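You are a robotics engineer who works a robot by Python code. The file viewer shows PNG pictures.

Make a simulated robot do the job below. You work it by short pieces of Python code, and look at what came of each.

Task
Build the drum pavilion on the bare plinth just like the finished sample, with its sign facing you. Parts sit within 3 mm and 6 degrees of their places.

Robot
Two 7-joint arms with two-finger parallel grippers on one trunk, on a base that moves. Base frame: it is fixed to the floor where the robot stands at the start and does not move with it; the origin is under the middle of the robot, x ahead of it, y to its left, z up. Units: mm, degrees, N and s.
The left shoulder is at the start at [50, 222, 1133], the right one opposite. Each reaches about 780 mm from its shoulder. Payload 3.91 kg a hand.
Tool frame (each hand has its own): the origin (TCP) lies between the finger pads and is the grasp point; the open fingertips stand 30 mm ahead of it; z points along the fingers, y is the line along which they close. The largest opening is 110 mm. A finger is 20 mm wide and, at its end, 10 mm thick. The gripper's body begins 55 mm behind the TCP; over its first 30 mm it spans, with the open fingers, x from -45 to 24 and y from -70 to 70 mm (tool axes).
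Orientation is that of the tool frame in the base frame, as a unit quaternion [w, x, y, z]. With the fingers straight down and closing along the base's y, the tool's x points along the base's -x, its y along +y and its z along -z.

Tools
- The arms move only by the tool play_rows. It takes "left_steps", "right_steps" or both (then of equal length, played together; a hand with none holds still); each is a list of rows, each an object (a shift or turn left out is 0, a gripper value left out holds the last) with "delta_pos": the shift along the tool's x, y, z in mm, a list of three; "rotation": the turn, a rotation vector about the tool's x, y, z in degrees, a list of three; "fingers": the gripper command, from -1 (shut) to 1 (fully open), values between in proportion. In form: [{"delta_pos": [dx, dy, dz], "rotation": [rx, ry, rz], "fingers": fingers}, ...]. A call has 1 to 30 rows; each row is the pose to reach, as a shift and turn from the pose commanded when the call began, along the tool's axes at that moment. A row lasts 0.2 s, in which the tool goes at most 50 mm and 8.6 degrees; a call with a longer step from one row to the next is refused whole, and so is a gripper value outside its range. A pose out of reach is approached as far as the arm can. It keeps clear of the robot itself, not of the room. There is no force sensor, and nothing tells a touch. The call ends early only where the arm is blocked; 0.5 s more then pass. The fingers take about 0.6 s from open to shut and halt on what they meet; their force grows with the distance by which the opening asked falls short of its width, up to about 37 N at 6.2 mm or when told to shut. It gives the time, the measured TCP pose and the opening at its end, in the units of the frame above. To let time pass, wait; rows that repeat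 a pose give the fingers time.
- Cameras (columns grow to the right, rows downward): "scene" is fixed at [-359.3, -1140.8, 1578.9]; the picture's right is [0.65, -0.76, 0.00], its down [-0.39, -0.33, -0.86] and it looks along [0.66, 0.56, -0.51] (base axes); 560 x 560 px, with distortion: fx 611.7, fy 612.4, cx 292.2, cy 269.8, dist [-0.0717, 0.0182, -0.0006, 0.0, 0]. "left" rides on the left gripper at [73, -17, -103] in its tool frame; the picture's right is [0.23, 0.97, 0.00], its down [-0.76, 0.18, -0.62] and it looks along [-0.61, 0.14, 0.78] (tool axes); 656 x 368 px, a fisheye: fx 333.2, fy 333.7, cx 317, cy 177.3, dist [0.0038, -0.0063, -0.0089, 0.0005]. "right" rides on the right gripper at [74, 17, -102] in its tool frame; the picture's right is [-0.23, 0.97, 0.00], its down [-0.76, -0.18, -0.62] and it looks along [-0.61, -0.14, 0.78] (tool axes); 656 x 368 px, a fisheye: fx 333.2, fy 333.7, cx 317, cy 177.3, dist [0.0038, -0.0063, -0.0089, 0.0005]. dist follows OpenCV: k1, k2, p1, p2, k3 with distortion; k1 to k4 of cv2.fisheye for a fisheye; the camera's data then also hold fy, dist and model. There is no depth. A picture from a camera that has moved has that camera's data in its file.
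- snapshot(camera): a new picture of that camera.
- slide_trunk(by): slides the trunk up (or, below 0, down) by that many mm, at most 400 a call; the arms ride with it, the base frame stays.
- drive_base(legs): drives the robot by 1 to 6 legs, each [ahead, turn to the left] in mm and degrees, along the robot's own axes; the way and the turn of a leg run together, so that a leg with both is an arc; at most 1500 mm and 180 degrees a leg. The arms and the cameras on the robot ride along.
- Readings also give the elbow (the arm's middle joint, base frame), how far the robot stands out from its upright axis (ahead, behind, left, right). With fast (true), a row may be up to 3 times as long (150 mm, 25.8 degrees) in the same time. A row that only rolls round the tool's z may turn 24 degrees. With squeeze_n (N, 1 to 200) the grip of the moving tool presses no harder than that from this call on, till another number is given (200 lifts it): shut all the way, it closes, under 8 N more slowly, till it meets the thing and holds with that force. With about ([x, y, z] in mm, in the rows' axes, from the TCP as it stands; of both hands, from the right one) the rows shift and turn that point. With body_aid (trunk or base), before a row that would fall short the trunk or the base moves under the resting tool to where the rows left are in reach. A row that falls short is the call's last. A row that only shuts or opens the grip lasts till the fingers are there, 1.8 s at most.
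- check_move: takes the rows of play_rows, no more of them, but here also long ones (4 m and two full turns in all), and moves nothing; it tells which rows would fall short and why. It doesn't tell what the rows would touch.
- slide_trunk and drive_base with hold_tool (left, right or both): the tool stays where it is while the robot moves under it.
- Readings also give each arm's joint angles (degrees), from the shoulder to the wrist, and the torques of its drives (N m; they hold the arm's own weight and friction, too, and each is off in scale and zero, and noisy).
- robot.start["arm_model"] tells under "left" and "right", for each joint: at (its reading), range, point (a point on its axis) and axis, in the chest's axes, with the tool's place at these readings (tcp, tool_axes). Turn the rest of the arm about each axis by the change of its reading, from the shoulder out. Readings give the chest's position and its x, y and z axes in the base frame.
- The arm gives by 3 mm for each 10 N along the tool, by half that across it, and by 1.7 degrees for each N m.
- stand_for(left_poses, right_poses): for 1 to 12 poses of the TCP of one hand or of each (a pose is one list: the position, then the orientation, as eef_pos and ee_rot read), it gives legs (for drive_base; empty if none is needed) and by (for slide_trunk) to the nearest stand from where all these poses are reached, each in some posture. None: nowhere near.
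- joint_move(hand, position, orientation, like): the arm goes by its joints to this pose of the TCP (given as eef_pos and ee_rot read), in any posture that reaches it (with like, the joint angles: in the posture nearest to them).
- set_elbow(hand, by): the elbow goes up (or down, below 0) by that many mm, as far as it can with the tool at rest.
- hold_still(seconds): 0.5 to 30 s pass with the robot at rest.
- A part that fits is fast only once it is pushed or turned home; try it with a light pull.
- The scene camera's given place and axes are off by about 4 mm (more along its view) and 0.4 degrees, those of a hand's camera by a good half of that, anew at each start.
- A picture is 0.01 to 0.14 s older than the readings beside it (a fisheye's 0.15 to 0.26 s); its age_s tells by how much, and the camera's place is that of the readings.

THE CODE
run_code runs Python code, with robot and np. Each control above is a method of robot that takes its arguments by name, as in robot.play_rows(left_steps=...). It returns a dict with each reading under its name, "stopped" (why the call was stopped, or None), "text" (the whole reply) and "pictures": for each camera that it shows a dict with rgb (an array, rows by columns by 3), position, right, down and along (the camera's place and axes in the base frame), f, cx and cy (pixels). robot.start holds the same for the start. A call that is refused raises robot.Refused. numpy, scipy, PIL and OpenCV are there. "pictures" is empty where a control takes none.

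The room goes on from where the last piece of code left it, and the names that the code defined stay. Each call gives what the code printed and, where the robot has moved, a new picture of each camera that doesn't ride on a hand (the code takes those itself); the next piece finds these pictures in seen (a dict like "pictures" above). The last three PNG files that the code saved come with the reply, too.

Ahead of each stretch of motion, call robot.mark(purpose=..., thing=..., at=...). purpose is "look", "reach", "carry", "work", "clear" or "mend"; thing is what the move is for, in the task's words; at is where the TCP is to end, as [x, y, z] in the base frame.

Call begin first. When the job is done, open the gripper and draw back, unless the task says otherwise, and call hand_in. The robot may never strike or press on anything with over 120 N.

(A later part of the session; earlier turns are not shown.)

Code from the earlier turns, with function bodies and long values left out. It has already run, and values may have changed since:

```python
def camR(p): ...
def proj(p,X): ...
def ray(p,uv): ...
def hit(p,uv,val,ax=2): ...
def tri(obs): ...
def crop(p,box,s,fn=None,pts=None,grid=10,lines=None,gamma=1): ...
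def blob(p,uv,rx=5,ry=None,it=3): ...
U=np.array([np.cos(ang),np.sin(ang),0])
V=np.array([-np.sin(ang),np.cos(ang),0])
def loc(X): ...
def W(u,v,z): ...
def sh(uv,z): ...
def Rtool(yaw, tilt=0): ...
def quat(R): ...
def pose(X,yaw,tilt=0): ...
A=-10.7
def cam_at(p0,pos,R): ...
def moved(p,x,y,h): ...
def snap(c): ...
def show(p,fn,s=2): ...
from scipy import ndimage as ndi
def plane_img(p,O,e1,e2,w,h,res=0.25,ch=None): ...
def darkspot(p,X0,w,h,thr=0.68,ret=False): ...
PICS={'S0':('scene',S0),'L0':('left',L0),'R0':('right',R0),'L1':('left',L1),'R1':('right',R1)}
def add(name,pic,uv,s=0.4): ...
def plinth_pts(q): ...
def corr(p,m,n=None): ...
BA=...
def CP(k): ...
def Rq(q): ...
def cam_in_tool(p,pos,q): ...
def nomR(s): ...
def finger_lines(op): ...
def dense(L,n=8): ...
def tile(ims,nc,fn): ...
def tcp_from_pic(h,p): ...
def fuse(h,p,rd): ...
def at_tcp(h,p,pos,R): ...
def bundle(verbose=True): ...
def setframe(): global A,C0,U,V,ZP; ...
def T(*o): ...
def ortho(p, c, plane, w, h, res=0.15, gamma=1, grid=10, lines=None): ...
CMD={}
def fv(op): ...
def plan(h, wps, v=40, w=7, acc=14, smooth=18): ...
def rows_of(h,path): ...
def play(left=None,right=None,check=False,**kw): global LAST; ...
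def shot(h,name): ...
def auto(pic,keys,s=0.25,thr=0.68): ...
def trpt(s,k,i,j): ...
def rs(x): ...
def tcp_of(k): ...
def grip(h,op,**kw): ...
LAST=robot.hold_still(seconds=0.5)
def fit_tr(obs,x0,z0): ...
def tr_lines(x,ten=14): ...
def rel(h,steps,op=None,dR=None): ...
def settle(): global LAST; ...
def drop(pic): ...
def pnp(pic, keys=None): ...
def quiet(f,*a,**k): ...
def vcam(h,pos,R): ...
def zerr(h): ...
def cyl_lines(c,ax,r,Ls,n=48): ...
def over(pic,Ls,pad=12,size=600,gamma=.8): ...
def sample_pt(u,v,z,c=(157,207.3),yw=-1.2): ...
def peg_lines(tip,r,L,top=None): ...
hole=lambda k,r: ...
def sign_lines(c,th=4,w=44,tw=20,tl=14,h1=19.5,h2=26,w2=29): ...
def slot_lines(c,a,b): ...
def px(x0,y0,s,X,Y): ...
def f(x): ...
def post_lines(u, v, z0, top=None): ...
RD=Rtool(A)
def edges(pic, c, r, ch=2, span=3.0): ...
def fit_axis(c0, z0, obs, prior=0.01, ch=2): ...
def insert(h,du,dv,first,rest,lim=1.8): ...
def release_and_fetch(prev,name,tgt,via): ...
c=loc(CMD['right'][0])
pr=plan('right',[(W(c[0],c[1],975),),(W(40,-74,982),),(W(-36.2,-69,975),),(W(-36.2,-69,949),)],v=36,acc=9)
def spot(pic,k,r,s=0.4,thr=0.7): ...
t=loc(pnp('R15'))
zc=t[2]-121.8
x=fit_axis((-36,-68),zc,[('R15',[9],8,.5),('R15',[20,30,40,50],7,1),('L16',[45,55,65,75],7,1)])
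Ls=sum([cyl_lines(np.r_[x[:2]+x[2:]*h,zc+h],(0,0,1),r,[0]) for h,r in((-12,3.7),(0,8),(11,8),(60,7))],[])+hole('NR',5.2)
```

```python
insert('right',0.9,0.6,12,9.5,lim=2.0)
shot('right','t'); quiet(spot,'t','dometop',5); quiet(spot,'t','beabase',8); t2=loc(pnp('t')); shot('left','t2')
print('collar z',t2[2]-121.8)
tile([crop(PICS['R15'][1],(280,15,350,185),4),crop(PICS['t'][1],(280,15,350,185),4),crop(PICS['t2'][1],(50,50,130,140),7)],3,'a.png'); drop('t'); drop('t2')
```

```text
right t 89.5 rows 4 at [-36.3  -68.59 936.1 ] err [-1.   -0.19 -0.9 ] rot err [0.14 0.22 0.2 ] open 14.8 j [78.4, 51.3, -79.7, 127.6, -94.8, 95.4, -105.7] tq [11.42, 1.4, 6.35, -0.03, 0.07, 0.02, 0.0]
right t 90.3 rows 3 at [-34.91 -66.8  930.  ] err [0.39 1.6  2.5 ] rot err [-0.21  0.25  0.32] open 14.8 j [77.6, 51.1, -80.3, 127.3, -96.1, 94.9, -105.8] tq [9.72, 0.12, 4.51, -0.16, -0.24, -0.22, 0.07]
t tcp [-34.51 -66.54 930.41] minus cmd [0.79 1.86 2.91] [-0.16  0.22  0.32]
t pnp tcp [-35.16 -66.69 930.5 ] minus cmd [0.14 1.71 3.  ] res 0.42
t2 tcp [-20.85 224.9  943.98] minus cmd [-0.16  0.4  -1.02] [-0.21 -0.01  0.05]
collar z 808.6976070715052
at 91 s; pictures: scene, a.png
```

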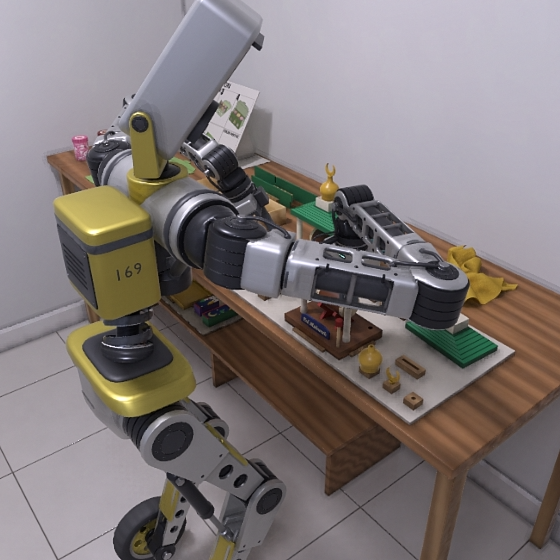

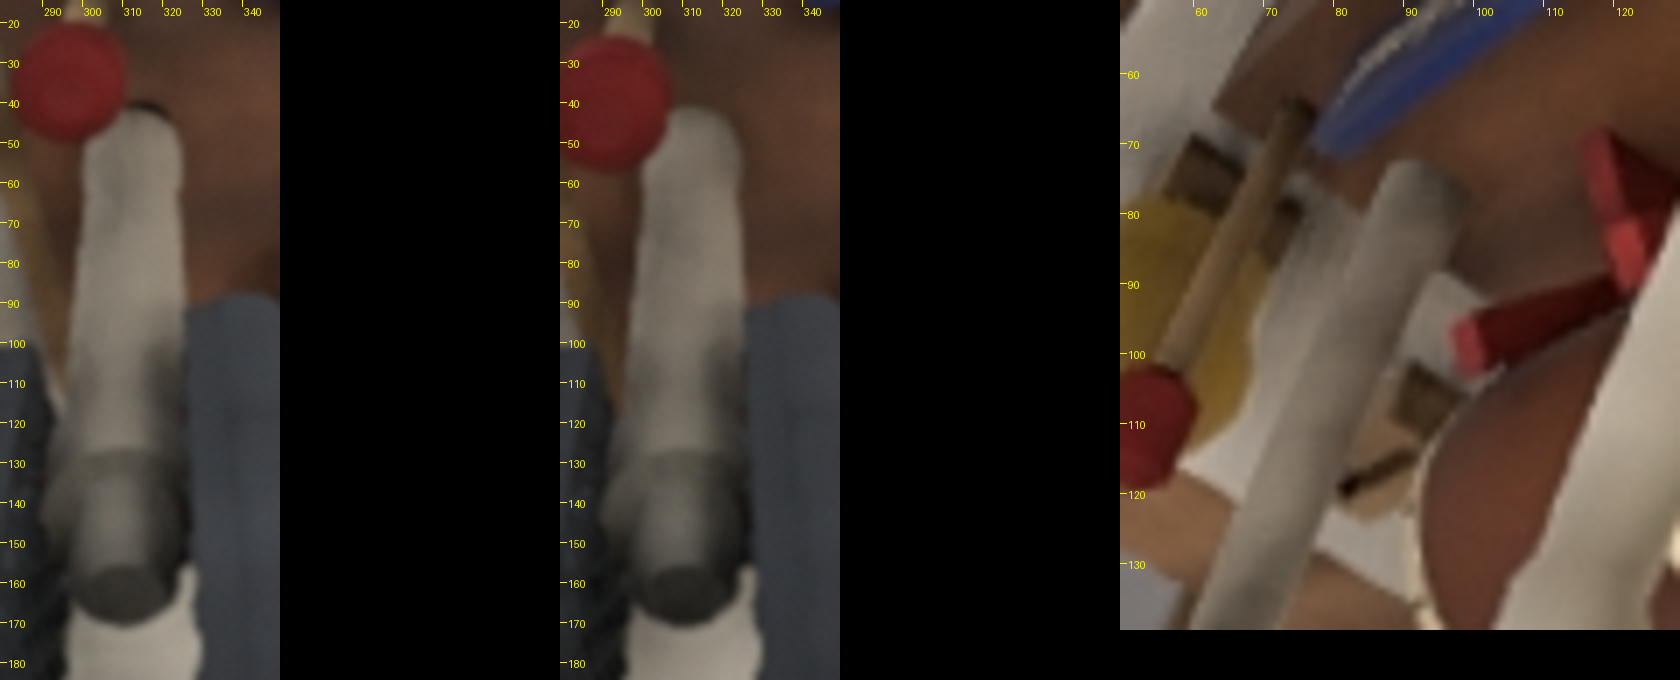

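```python
release_and_fetch('second post','third post',(148.5,-18.6,926),[])
shot('right','R16'); op=LAST['right_opening']
if 13<op<17:
    robot.mark(purpose='carry',thing='third post',at=W(36,-68,931).tolist())
    c=loc(CMD['right'][0])
    pr=plan('right',[(W(c[0],c[1],975),),(W(90,-62,980),),(W(36.4,-69,975),),(W(36.4,-69,949),)],v=32,acc=9)
    play(right=pr); settle()
    show(shot('right','R17'),'r.png'); shot('left','L17'); shot('scene','S5')
    tile([crop(PICS['R16'][1],(280,15,350,185),4),crop(PICS['R17'][1],(280,15,350,185),4),crop(PICS['L17'][1],(80,100,180,230),5),crop(PICS['S5'][1],(335,270,405,350),8,gamma=1)],4,'a.png')
```

```text
right t 91.4 rows 1 at [-36.88 -66.05 929.4 ] err [-1.58  2.35 -0.6 ] rot err [-0.21  0.25  0.32] open 29.8 j [77.6, 51.0, -80.3, 127.4, -96.0, 95.0, -105.5] tq [11.61, 1.36, 6.62, 0.46, 0.07, -0.05, 0.03]
right t 95.0 rows 13 at [149.09 -17.16 924.8 ] err [ 0.59  1.44 -1.2 ] rot err [-0.14 -0.22 -0.02] open 14.6 j [81.7, 24.5, -81.0, 76.5, -98.9, 93.5, -129.5] tq [17.7, 0.04, 7.05, 0.27, 0.06, 0.01, 0.01]
R16 tcp [149.75 -16.31 925.13] minus cmd [ 1.25  2.29 -0.87] [-0.06 -0.2  -0.06]
right t 97.9 rows 10 at [ 36.29 -68.28 948.5 ] err [-0.11  0.72 -0.5 ] rot err [0.02 0.23 0.09] open 14.7 j [80.2, 45.0, -78.0, 110.7, -94.6, 97.3, -115.9] tq [13.76, 0.03, 7.09, 0.04, -0.02, -0.02, 0.02]
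R17 tcp [ 36.77 -67.87 948.69] minus cmd [ 0.37  1.13 -0.31] [-0.06  0.23  0.02]
L17 tcp [-20.57 224.75 944.07] minus cmd [ 0.11  0.24 -0.93] [-0.16  0.1   0.04]
at 98 s; pictures: scene, r.png
```

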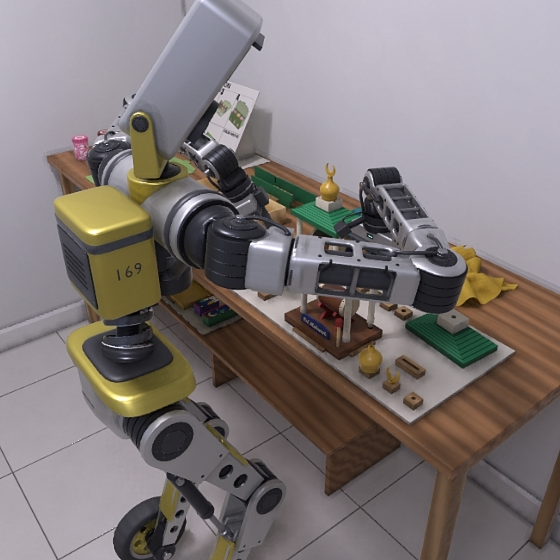

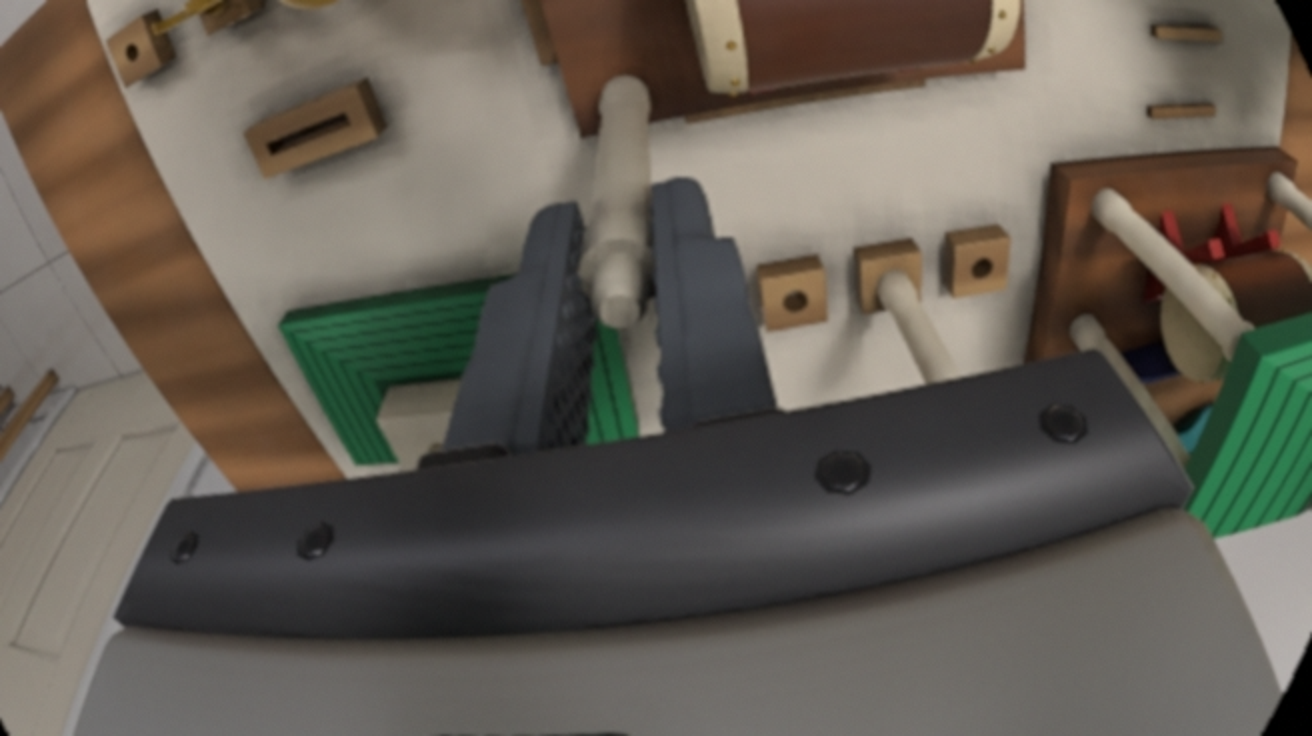

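```python
tile([crop(PICS['R16'][1],(280,15,350,185),4),crop(PICS['R17'][1],(280,15,350,185),4),crop(PICS['S5'][1],(345,280,395,350),9,gamma=1)],3,'a.png')
ims=[]
for k,X in (('cFL',W(50,90,ZP)),('cFR',W(50,-90,ZP))):
    for pic in ('L4','L7','R6' if k=='cFL' else 'R4','R17'):
        ims.append(ortho(CP(pic),loc(X),'uv',24,24,.07,grid=2,gamma=.7))
tile(ims,4,'b.png')
```

```text
at 98 s; pictures: a.png, b.png
```

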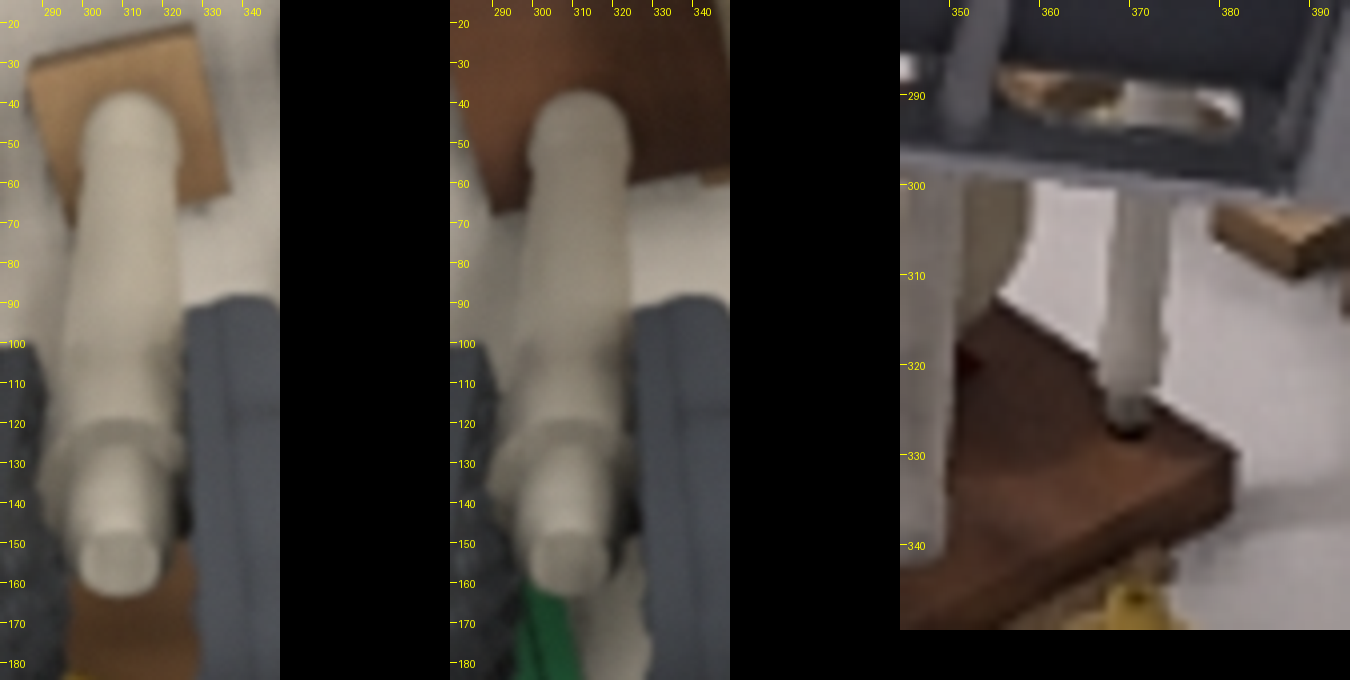

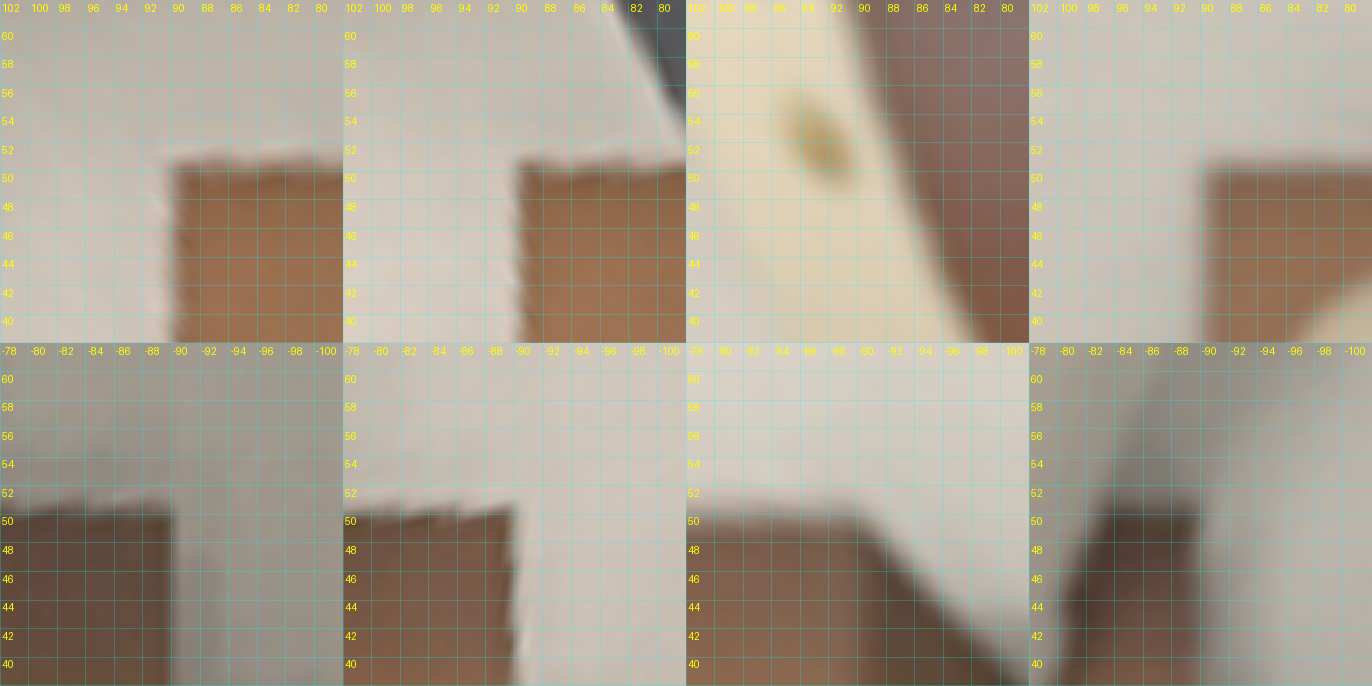

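```python
BA['X']['cFL']=W(50.3,90.1,ZP); BA['X']['cFR']=W(50.3,-90.1,ZP)
p=CP('R17'); add('cFL','R17',proj(p,W(50.5,90.0,ZP))[0],.4); add('cFR','R17',proj(p,W(50.8,-89.8,ZP))[0],.4)
spot('R17','beabase',8); t=loc(pnp('R17')); zc=t[2]-122.6
def near_edge(pic,c,r):
    # offset along the view (mm, horizontal) of the near rim of the lower collar
    p=CP(pic); X=W(*c); d=X-p['position']; d[2]=0; d/=np.linalg.norm(d)
    s=np.arange(-r-5,-r+5,.05); uv=proj(p,X+s[:,None]*d); g=(p['rgb'][...,2].astype(np.float32)/255)**2.2
    pr=np.maximum(ndi.map_coordinates(g,[uv[:,1],uv[:,0]],order=3),1e-6)**(1/1.6); gr=ndi.gaussian_filter1d(pr,4,order=1); i=np.argmax(gr); w=np.clip(gr-.5*gr[i],0,None)*(np.abs(s-s[i])<1.6)
    return (w*s).sum()/w.sum()+r
print('check on post 1',near_edge('R13',(-37.2,68.55,827.83),8),'post 2',near_edge('R15',(-37.2,-68.9,827.65),8))
x=fit_axis((34.5,-68.5),zc,[('R17',[4,8],8,1),('R17',[20,30,40,50],7,1),('S5',[20,28,36,44],7,.5)],prior=.003)
print('near edge',near_edge('R17',(x[0],x[1],zc),8),zc)
Ls=sum([cyl_lines(np.r_[x[:2]+x[2:]*h,zc+h],(0,0,1),r,[0]) for h,r in((-12,3.7),(0,8),(11,8),(45,7))],[])+hole('FR',5.2)
tile([over(k,Ls,pad=6,size=600,gamma=1) for k in('R17','S5')],2,'a.png')
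```

```text
R17 beabase [65.59 25.85] off [ 0.2   0.47 -0.  ] dia 7.5
R17 pnp tcp [ 36.41 -68.09 948.98] minus cmd [ 0.01  0.91 -0.02] res 0.62
check on post 1 -0.2571554937812355 post 2 0.37906416923775055
R17@4:-0.16/16.7 R17@8:-0.17/16.7 R17@20:0.03/14.4 R17@30:0.54/15.4 R17@40:0.10/14.4 R17@50:0.18/14.4 S5@20:0.22/12.5 S5@28:-0.16/14.1 S5@36:0.16/14.0 S5@44:-0.26/12.6
axis at base [ 34.64 -68.92] lean deg [0.03 0.1 ]
near edge -1.0066270614800032 826.3758928769058
at 98 s; pictures: a.png
```

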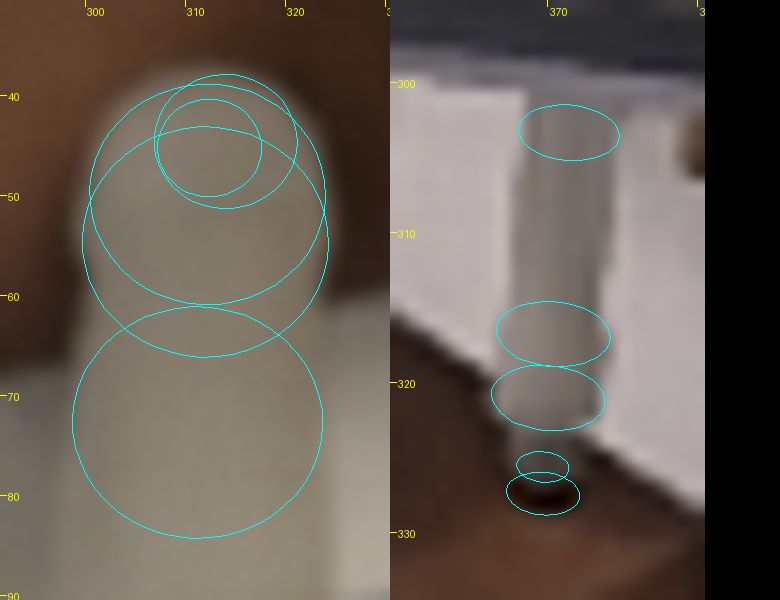

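```python
insert('right',1.6,0.6,10.5,9.7,lim=2.0)
print('collar z',LAST['right_eef_pos'][2]-122.6)
shot('right','t'); shot('scene','t2')
tile([crop(PICS['R17'][1],(280,15,350,185),4),crop(PICS['t'][1],(280,15,350,185),4),crop(PICS['t2'][1],(345,280,395,350),9)],3,'a.png'); drop('t'); drop('t2')
```

```text
right t 99.5 rows 4 at [ 38.45 -67.87 938.8 ] err [0.45 0.53 0.3 ] rot err [-0.1   0.12  0.09] open 14.7 j [79.2, 44.7, -78.6, 110.3, -95.9, 96.3, -116.1] tq [13.12, 0.61, 6.88, 0.21, 0.11, -0.03, 0.01]
right t 100.3 rows 3 at [ 38.21 -66.59 931.  ] err [0.21 1.81 2.2 ] rot err [0.01 0.11 0.09] open 14.7 j [78.4, 44.7, -79.0, 110.2, -96.7, 95.6, -116.3] tq [10.26, 0.39, 4.68, -0.13, -0.19, -0.26, 0.0]
collar z 808.4
t tcp [ 38.72 -66.58 931.69] minus cmd [0.72 1.82 2.89] [-0.02  0.16 -0.03]
at 101 s; pictures: scene, a.png
```

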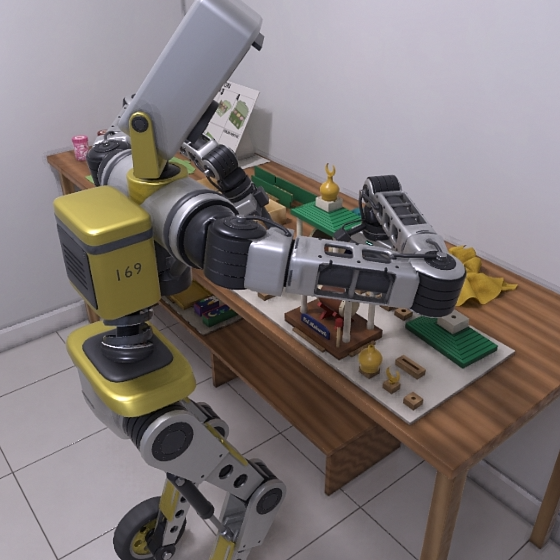

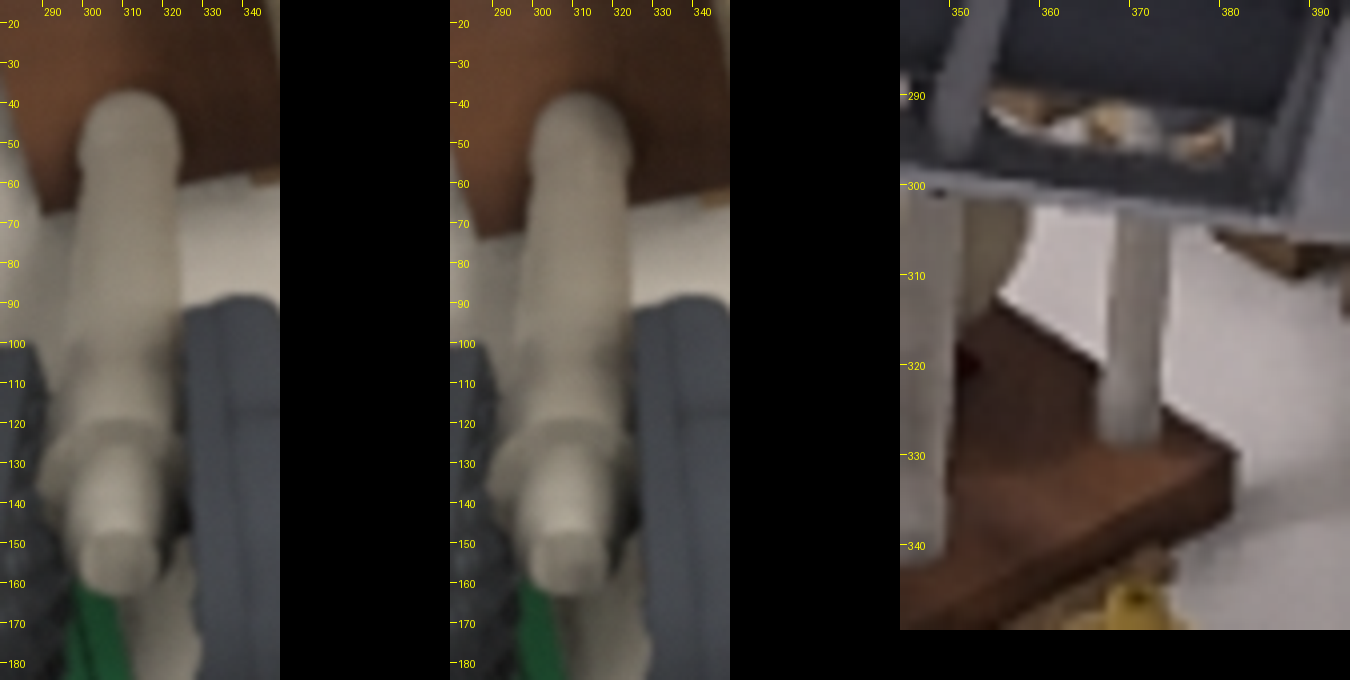

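```python
release_and_fetch('third post','fourth post',(147.8,27.2,926),[])
shot('right','R18'); op=LAST['right_opening']
if 13<op<17:
    robot.mark(purpose='carry',thing='fourth post',at=W(36,68,931).tolist())
    c=loc(CMD['right'][0])
    pr=plan('right',[(W(c[0],c[1],975),),(W(90,64,980),),(W(36.8,67.4,975),),(W(36.8,67.4,949),)],v=32,acc=9)
    play(right=pr); settle()
    show(shot('right','R19'),'r.png'); shot('left','L18'); shot('scene','S6')
    tile([crop(PICS['R19'][1],(280,15,350,185),4),crop(PICS['L18'][1],(160,55,250,150),7)],2,'a.png')
```

```text
right t 101.6 rows 1 at [ 37.89 -65.94 930.6 ] err [-0.11  2.46 -0.7 ] rot err [0.02 0.23 0.09] open 29.7 j [78.4, 44.7, -79.0, 110.3, -96.7, 95.6, -116.2] tq [14.36, 1.22, 7.33, 0.47, 0.15, 0.06, 0.05]
right t 105.2 rows 12 at [148.12  28.04 925.1 ] err [ 0.32  0.84 -0.9 ] rot err [ 0.1  -0.12 -0.14] open 14.9 j [82.2, 17.8, -82.3, 73.0, -98.6, 92.8, -126.1] tq [17.81, 0.17, 6.97, 0.64, 0.04, -0.06, 0.08]
R18 tcp [147.02  28.63 926.07] minus cmd [-0.78  1.43  0.07] [ 0.12 -0.11 -0.13]
right t 108.0 rows 10 at [ 36.95  70.02 947.6 ] err [ 0.15  2.62 -1.4 ] rot err [ 0.1  -0.12 -0.14] open 14.7 j [82.5, 20.5, -81.5, 100.1, -96.0, 96.9, -101.9] tq [14.73, 0.27, 7.14, 0.43, -0.06, -0.06, 0.04]
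R19 tcp [ 36.8   69.68 948.06] minus cmd [-0.    2.28 -0.94] [ 0.08 -0.08 -0.13]
L18 tcp [-20.58 224.8  944.07] minus cmd [ 0.11  0.29 -0.93] [-0.15  0.11  0.06]
at 109 s; pictures: scene, r.png, a.png
```

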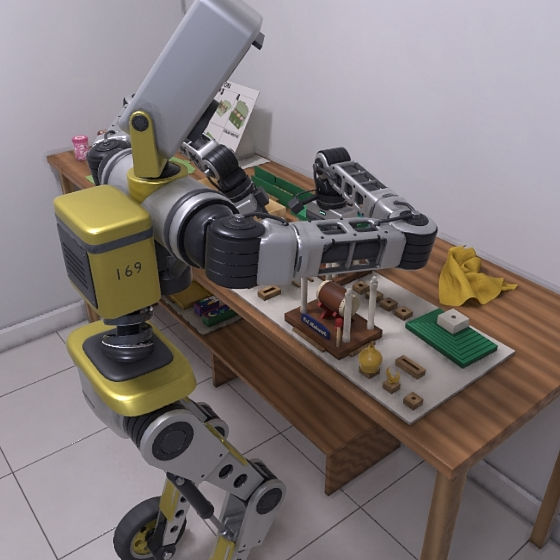

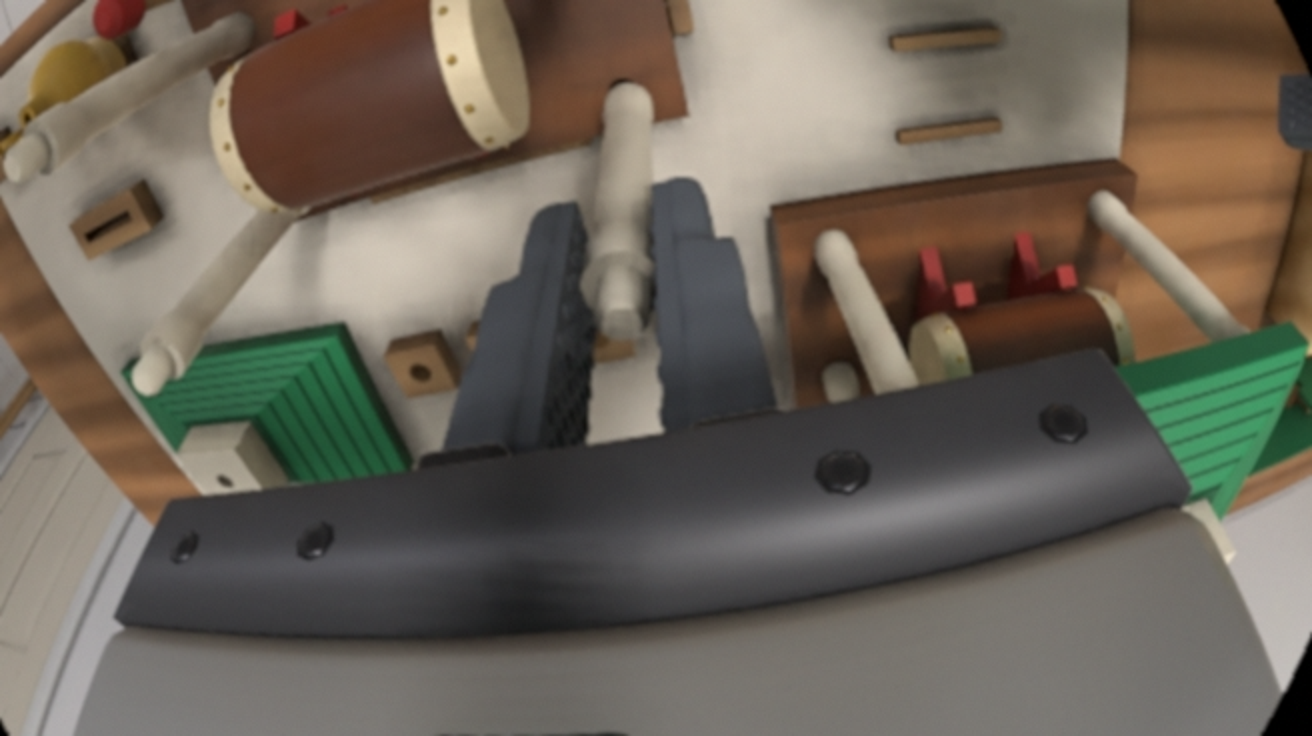

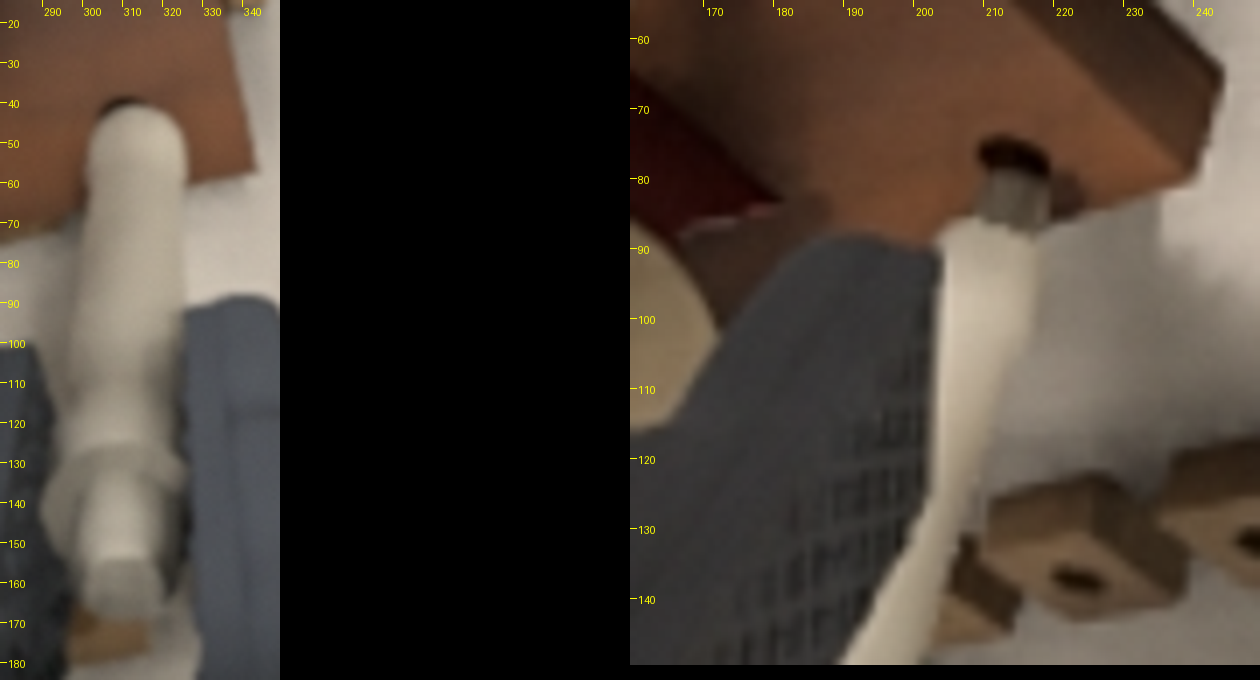

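```python
add('cFL','R19',(344,57.3),.6); spot('R19','roofhole',9,s=.7); t=loc(pnp('R19')); zc=t[2]-122.9
BA['n']['L18']=BA['n']['L16'].copy(); PICS['L18'][1].update({k:PICS['L16'][1][k] for k in('position','right','down','along')})
x=fit_axis((37,70),zc,[('R19',[4,8],8,1),('R19',[20,40,50],7,1),('L18',[-5,-4],4.7,1)],prior=.003)
print('near edge',near_edge('R19',(x[0],x[1],zc),8),zc)
Ls=sum([cyl_lines(np.r_[x[:2]+x[2:]*h,zc+h],(0,0,1),r,[0]) for h,r in((-12,3.7),(0,8),(11,8))],[])+hole('FL',5.2)
tile([over(k,Ls,pad=6,size=600,gamma=1) for k in('R19','L18')],2,'a.png')
```

```text
R19 roofhole [111.98 240.17] off [ 0.49 -0.97 -0.  ] dia 9.2
R19 pnp tcp [ 36.09  70.3  947.86] minus cmd [-0.71  2.9  -1.14] res 0.46
R19@4:-0.01/16.0 R19@8:0.09/16.0 R19@20:0.03/14.7 R19@40:-0.13/14.4 R19@50:0.87/11.7 L18@-5:0.44/10.2 L18@-4:0.12/10.1
axis at base [36.62 70.57] lean deg [-0.01 -0.03]
near edge 0.19593678215852073 824.9647577573473
at 109 s; pictures: a.png
```

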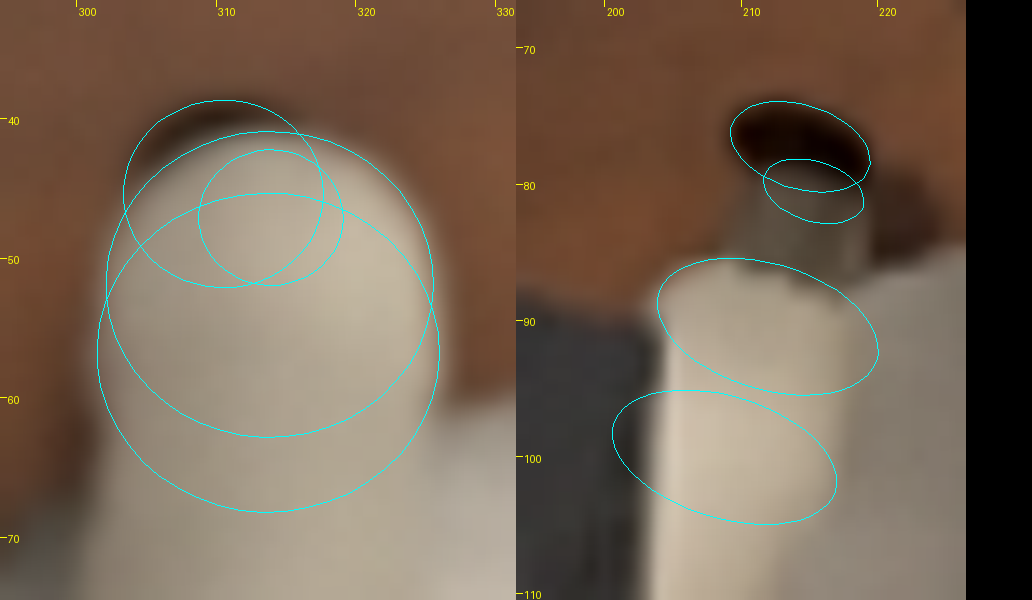

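```python
play(right=rel('right',[(-.6,-1.8,-1),(-.6,-1.8,-3.5),(-.6,-1.8,-6.5),(-.6,-1.8,-9.5)]))
if zerr('right')<1.8: play(right=rel('right',[(0,0,-4),(0,0,-7.5),(0,0,-10)]))
settle()
print('collar z',LAST['right_eef_pos'][2]-122.9)
shot('right','t'); shot('left','t2')
tile([crop(PICS['R19'][1],(280,15,350,185),4),crop(PICS['t'][1],(280,15,350,185),4),crop(PICS['t2'][1],(185,55,245,150),7)],3,'a.png'); drop('t'); drop('t2')
```

```text
right t 109.7 rows 4 at [ 36.44  66.26 939.4 ] err [ 0.24  0.66 -0.1 ] rot err [ 0.22 -0.14 -0.14] open 14.7 j [81.5, 21.4, -82.1, 100.9, -96.9, 95.9, -102.1] tq [14.63, 0.52, 7.22, 0.46, 0.01, 0.19, 0.06]
right t 110.6 rows 3 at [ 35.86  66.66 930.5 ] err [-0.34  1.06  1.  ] rot err [-0.01 -0.11 -0.14] open 14.7 j [80.7, 21.2, -82.8, 100.5, -97.8, 95.2, -102.2] tq [12.09, -0.66, 4.78, -0.07, -0.09, -0.07, 0.05]
collar z 807.6
t tcp [ 35.71  67.23 931.17] minus cmd [-0.49  1.63  1.67] [ 0.07 -0.06 -0.11]
t2 tcp [-20.89 224.84 943.98] minus cmd [-0.2   0.34 -1.02] [-0.18  0.04  0.04]
at 111 s; pictures: scene, a.png
```

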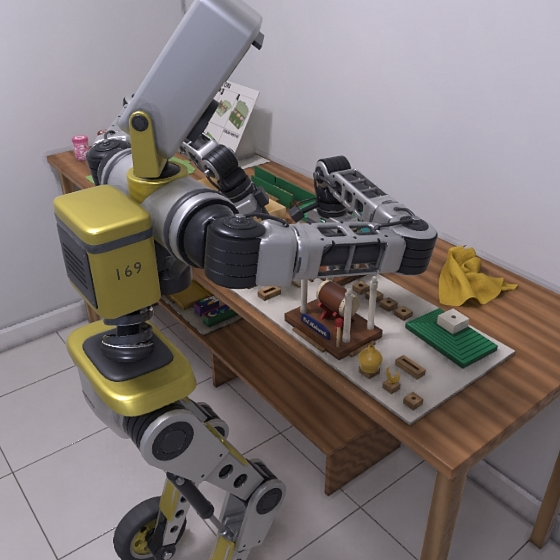

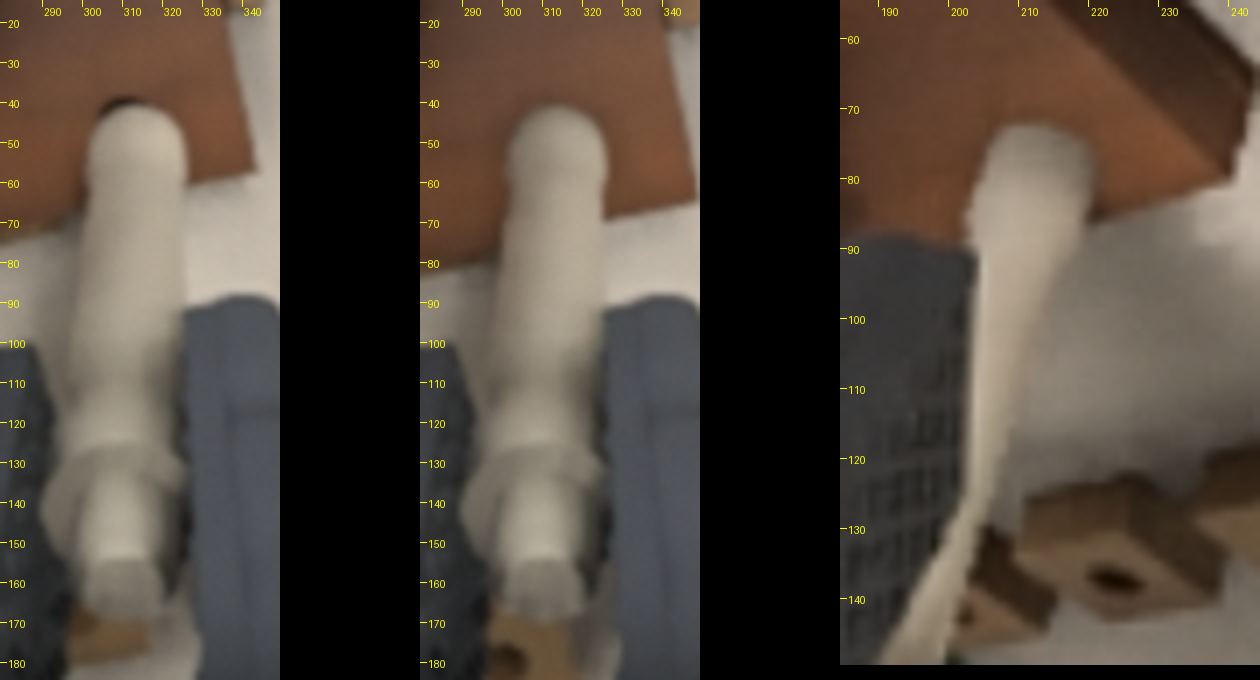

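```python
tile([ortho(CP(k),(161.4,-186.4,846),'uv',70,70,.15,gamma=1.2) for k in ('S0','R1','R8','R11','L7','R19')],3,'a.png')
tile([ortho(CP(k),(161.4,-186.4,798),'uv',210,150,.3,gamma=.8) for k in ('S0','R1','R11','R17','L4','R8')],2,'b.png')
```

```text
at 111 s; pictures: a.png, b.png
```

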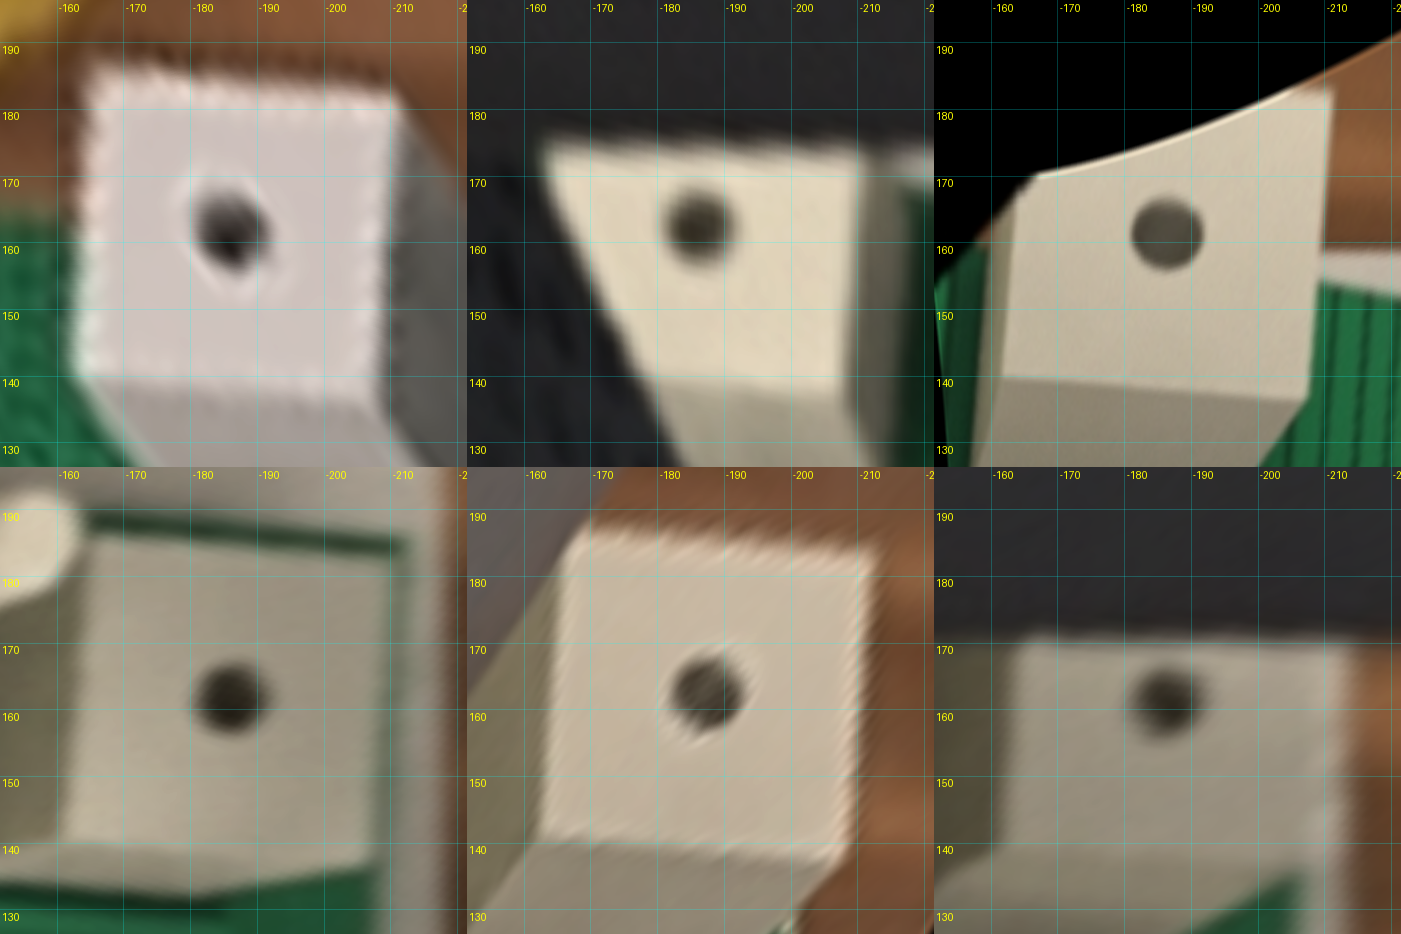

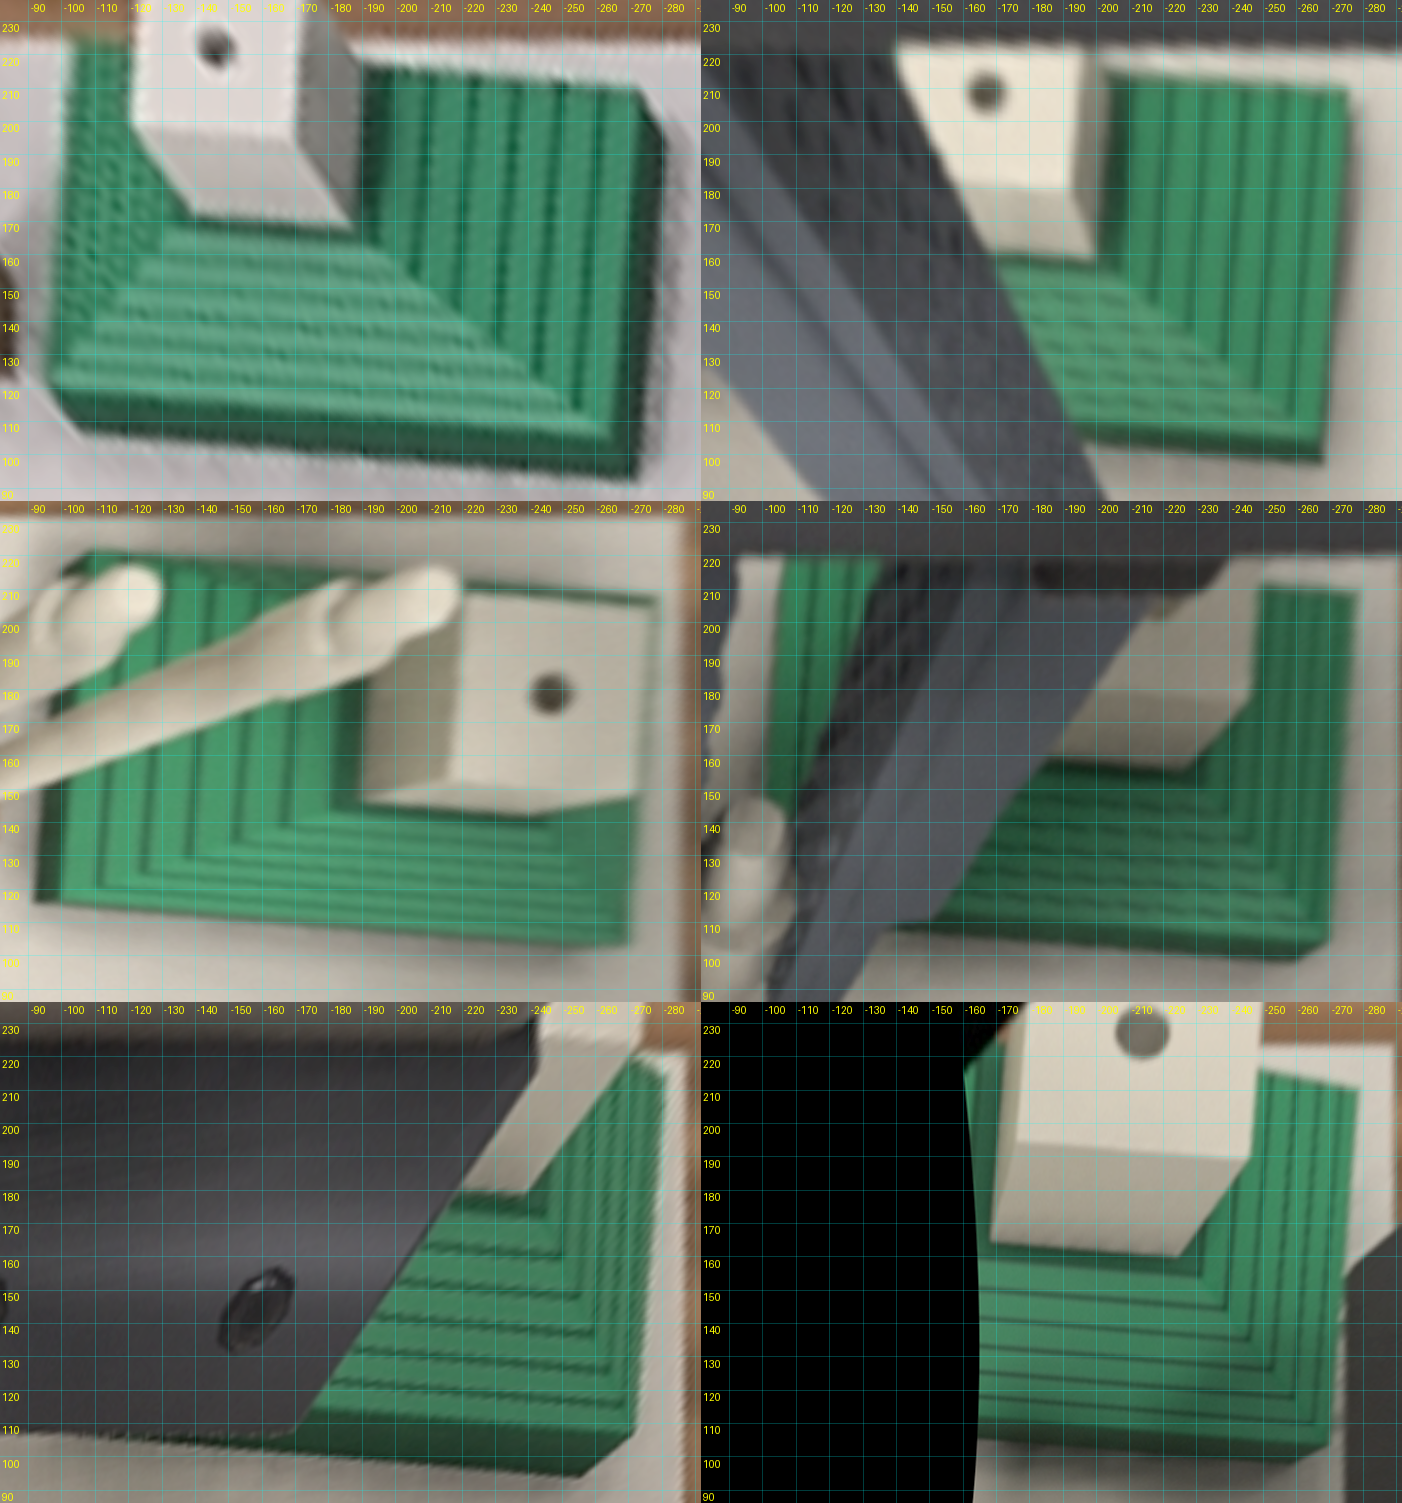

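```python
c=loc(CMD['right'][0]); RR=Rtool(A-4.4)
robot.mark(purpose='clear',thing='fourth post',at=W(c[0],c[1],990).tolist())
play(right=rel('right',[(0,0,2)],op=30))
tgt=W(161.6,-187.5,857)
pr=plan('right',[(W(c[0],c[1],992),RD,32),(W(125,-60,992),RD,70),(W(161.6,-187.5,935),RR,72),(tgt,RR,64)],v=42,acc=11,smooth=16)
play(right=pr,check=True)
robot.mark(purpose='reach',thing='roof',at=tgt.tolist())
play(right=pr+[(tgt,RR,0)],squeeze_n=35); settle()
show(shot('right','R20'),'r.png'); show(shot('left','L19'),'l.png'); shot('scene','S7')
```

```text
right t 111.9 rows 1 at [ 35.78  67.06 929.5 ] err [-0.42  1.46 -2.  ] rot err [ 0.    0.   -0.14] open 29.9 j [80.7, 21.4, -82.8, 100.8, -97.9, 95.2, -102.1] tq [15.85, 0.16, 7.42, 0.46, 0.08, 0.02, 0.04]
14 rows: every row is in reach
right t 115.8 rows 15 at [ 161.52 -186.68  855.3 ] err [-0.08  0.82 -1.7 ] rot err [0.   0.   0.34] open 0.2 j [74.1, 41.7, -81.3, 70.6, -100.5, 84.3, -148.1] tq [16.72, 1.56, 6.69, 0.61, 0.07, 0.03, 0.05]
R20 tcp [ 161.84 -186.85  855.84] minus cmd [ 0.24  0.65 -1.16] [ 0.04 -0.05  0.31]
L19 tcp [-20.58 224.8  944.07] minus cmd [ 0.11  0.29 -0.93] [-0.15  0.11  0.06]
at 116 s; pictures: scene, r.png, l.png
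```

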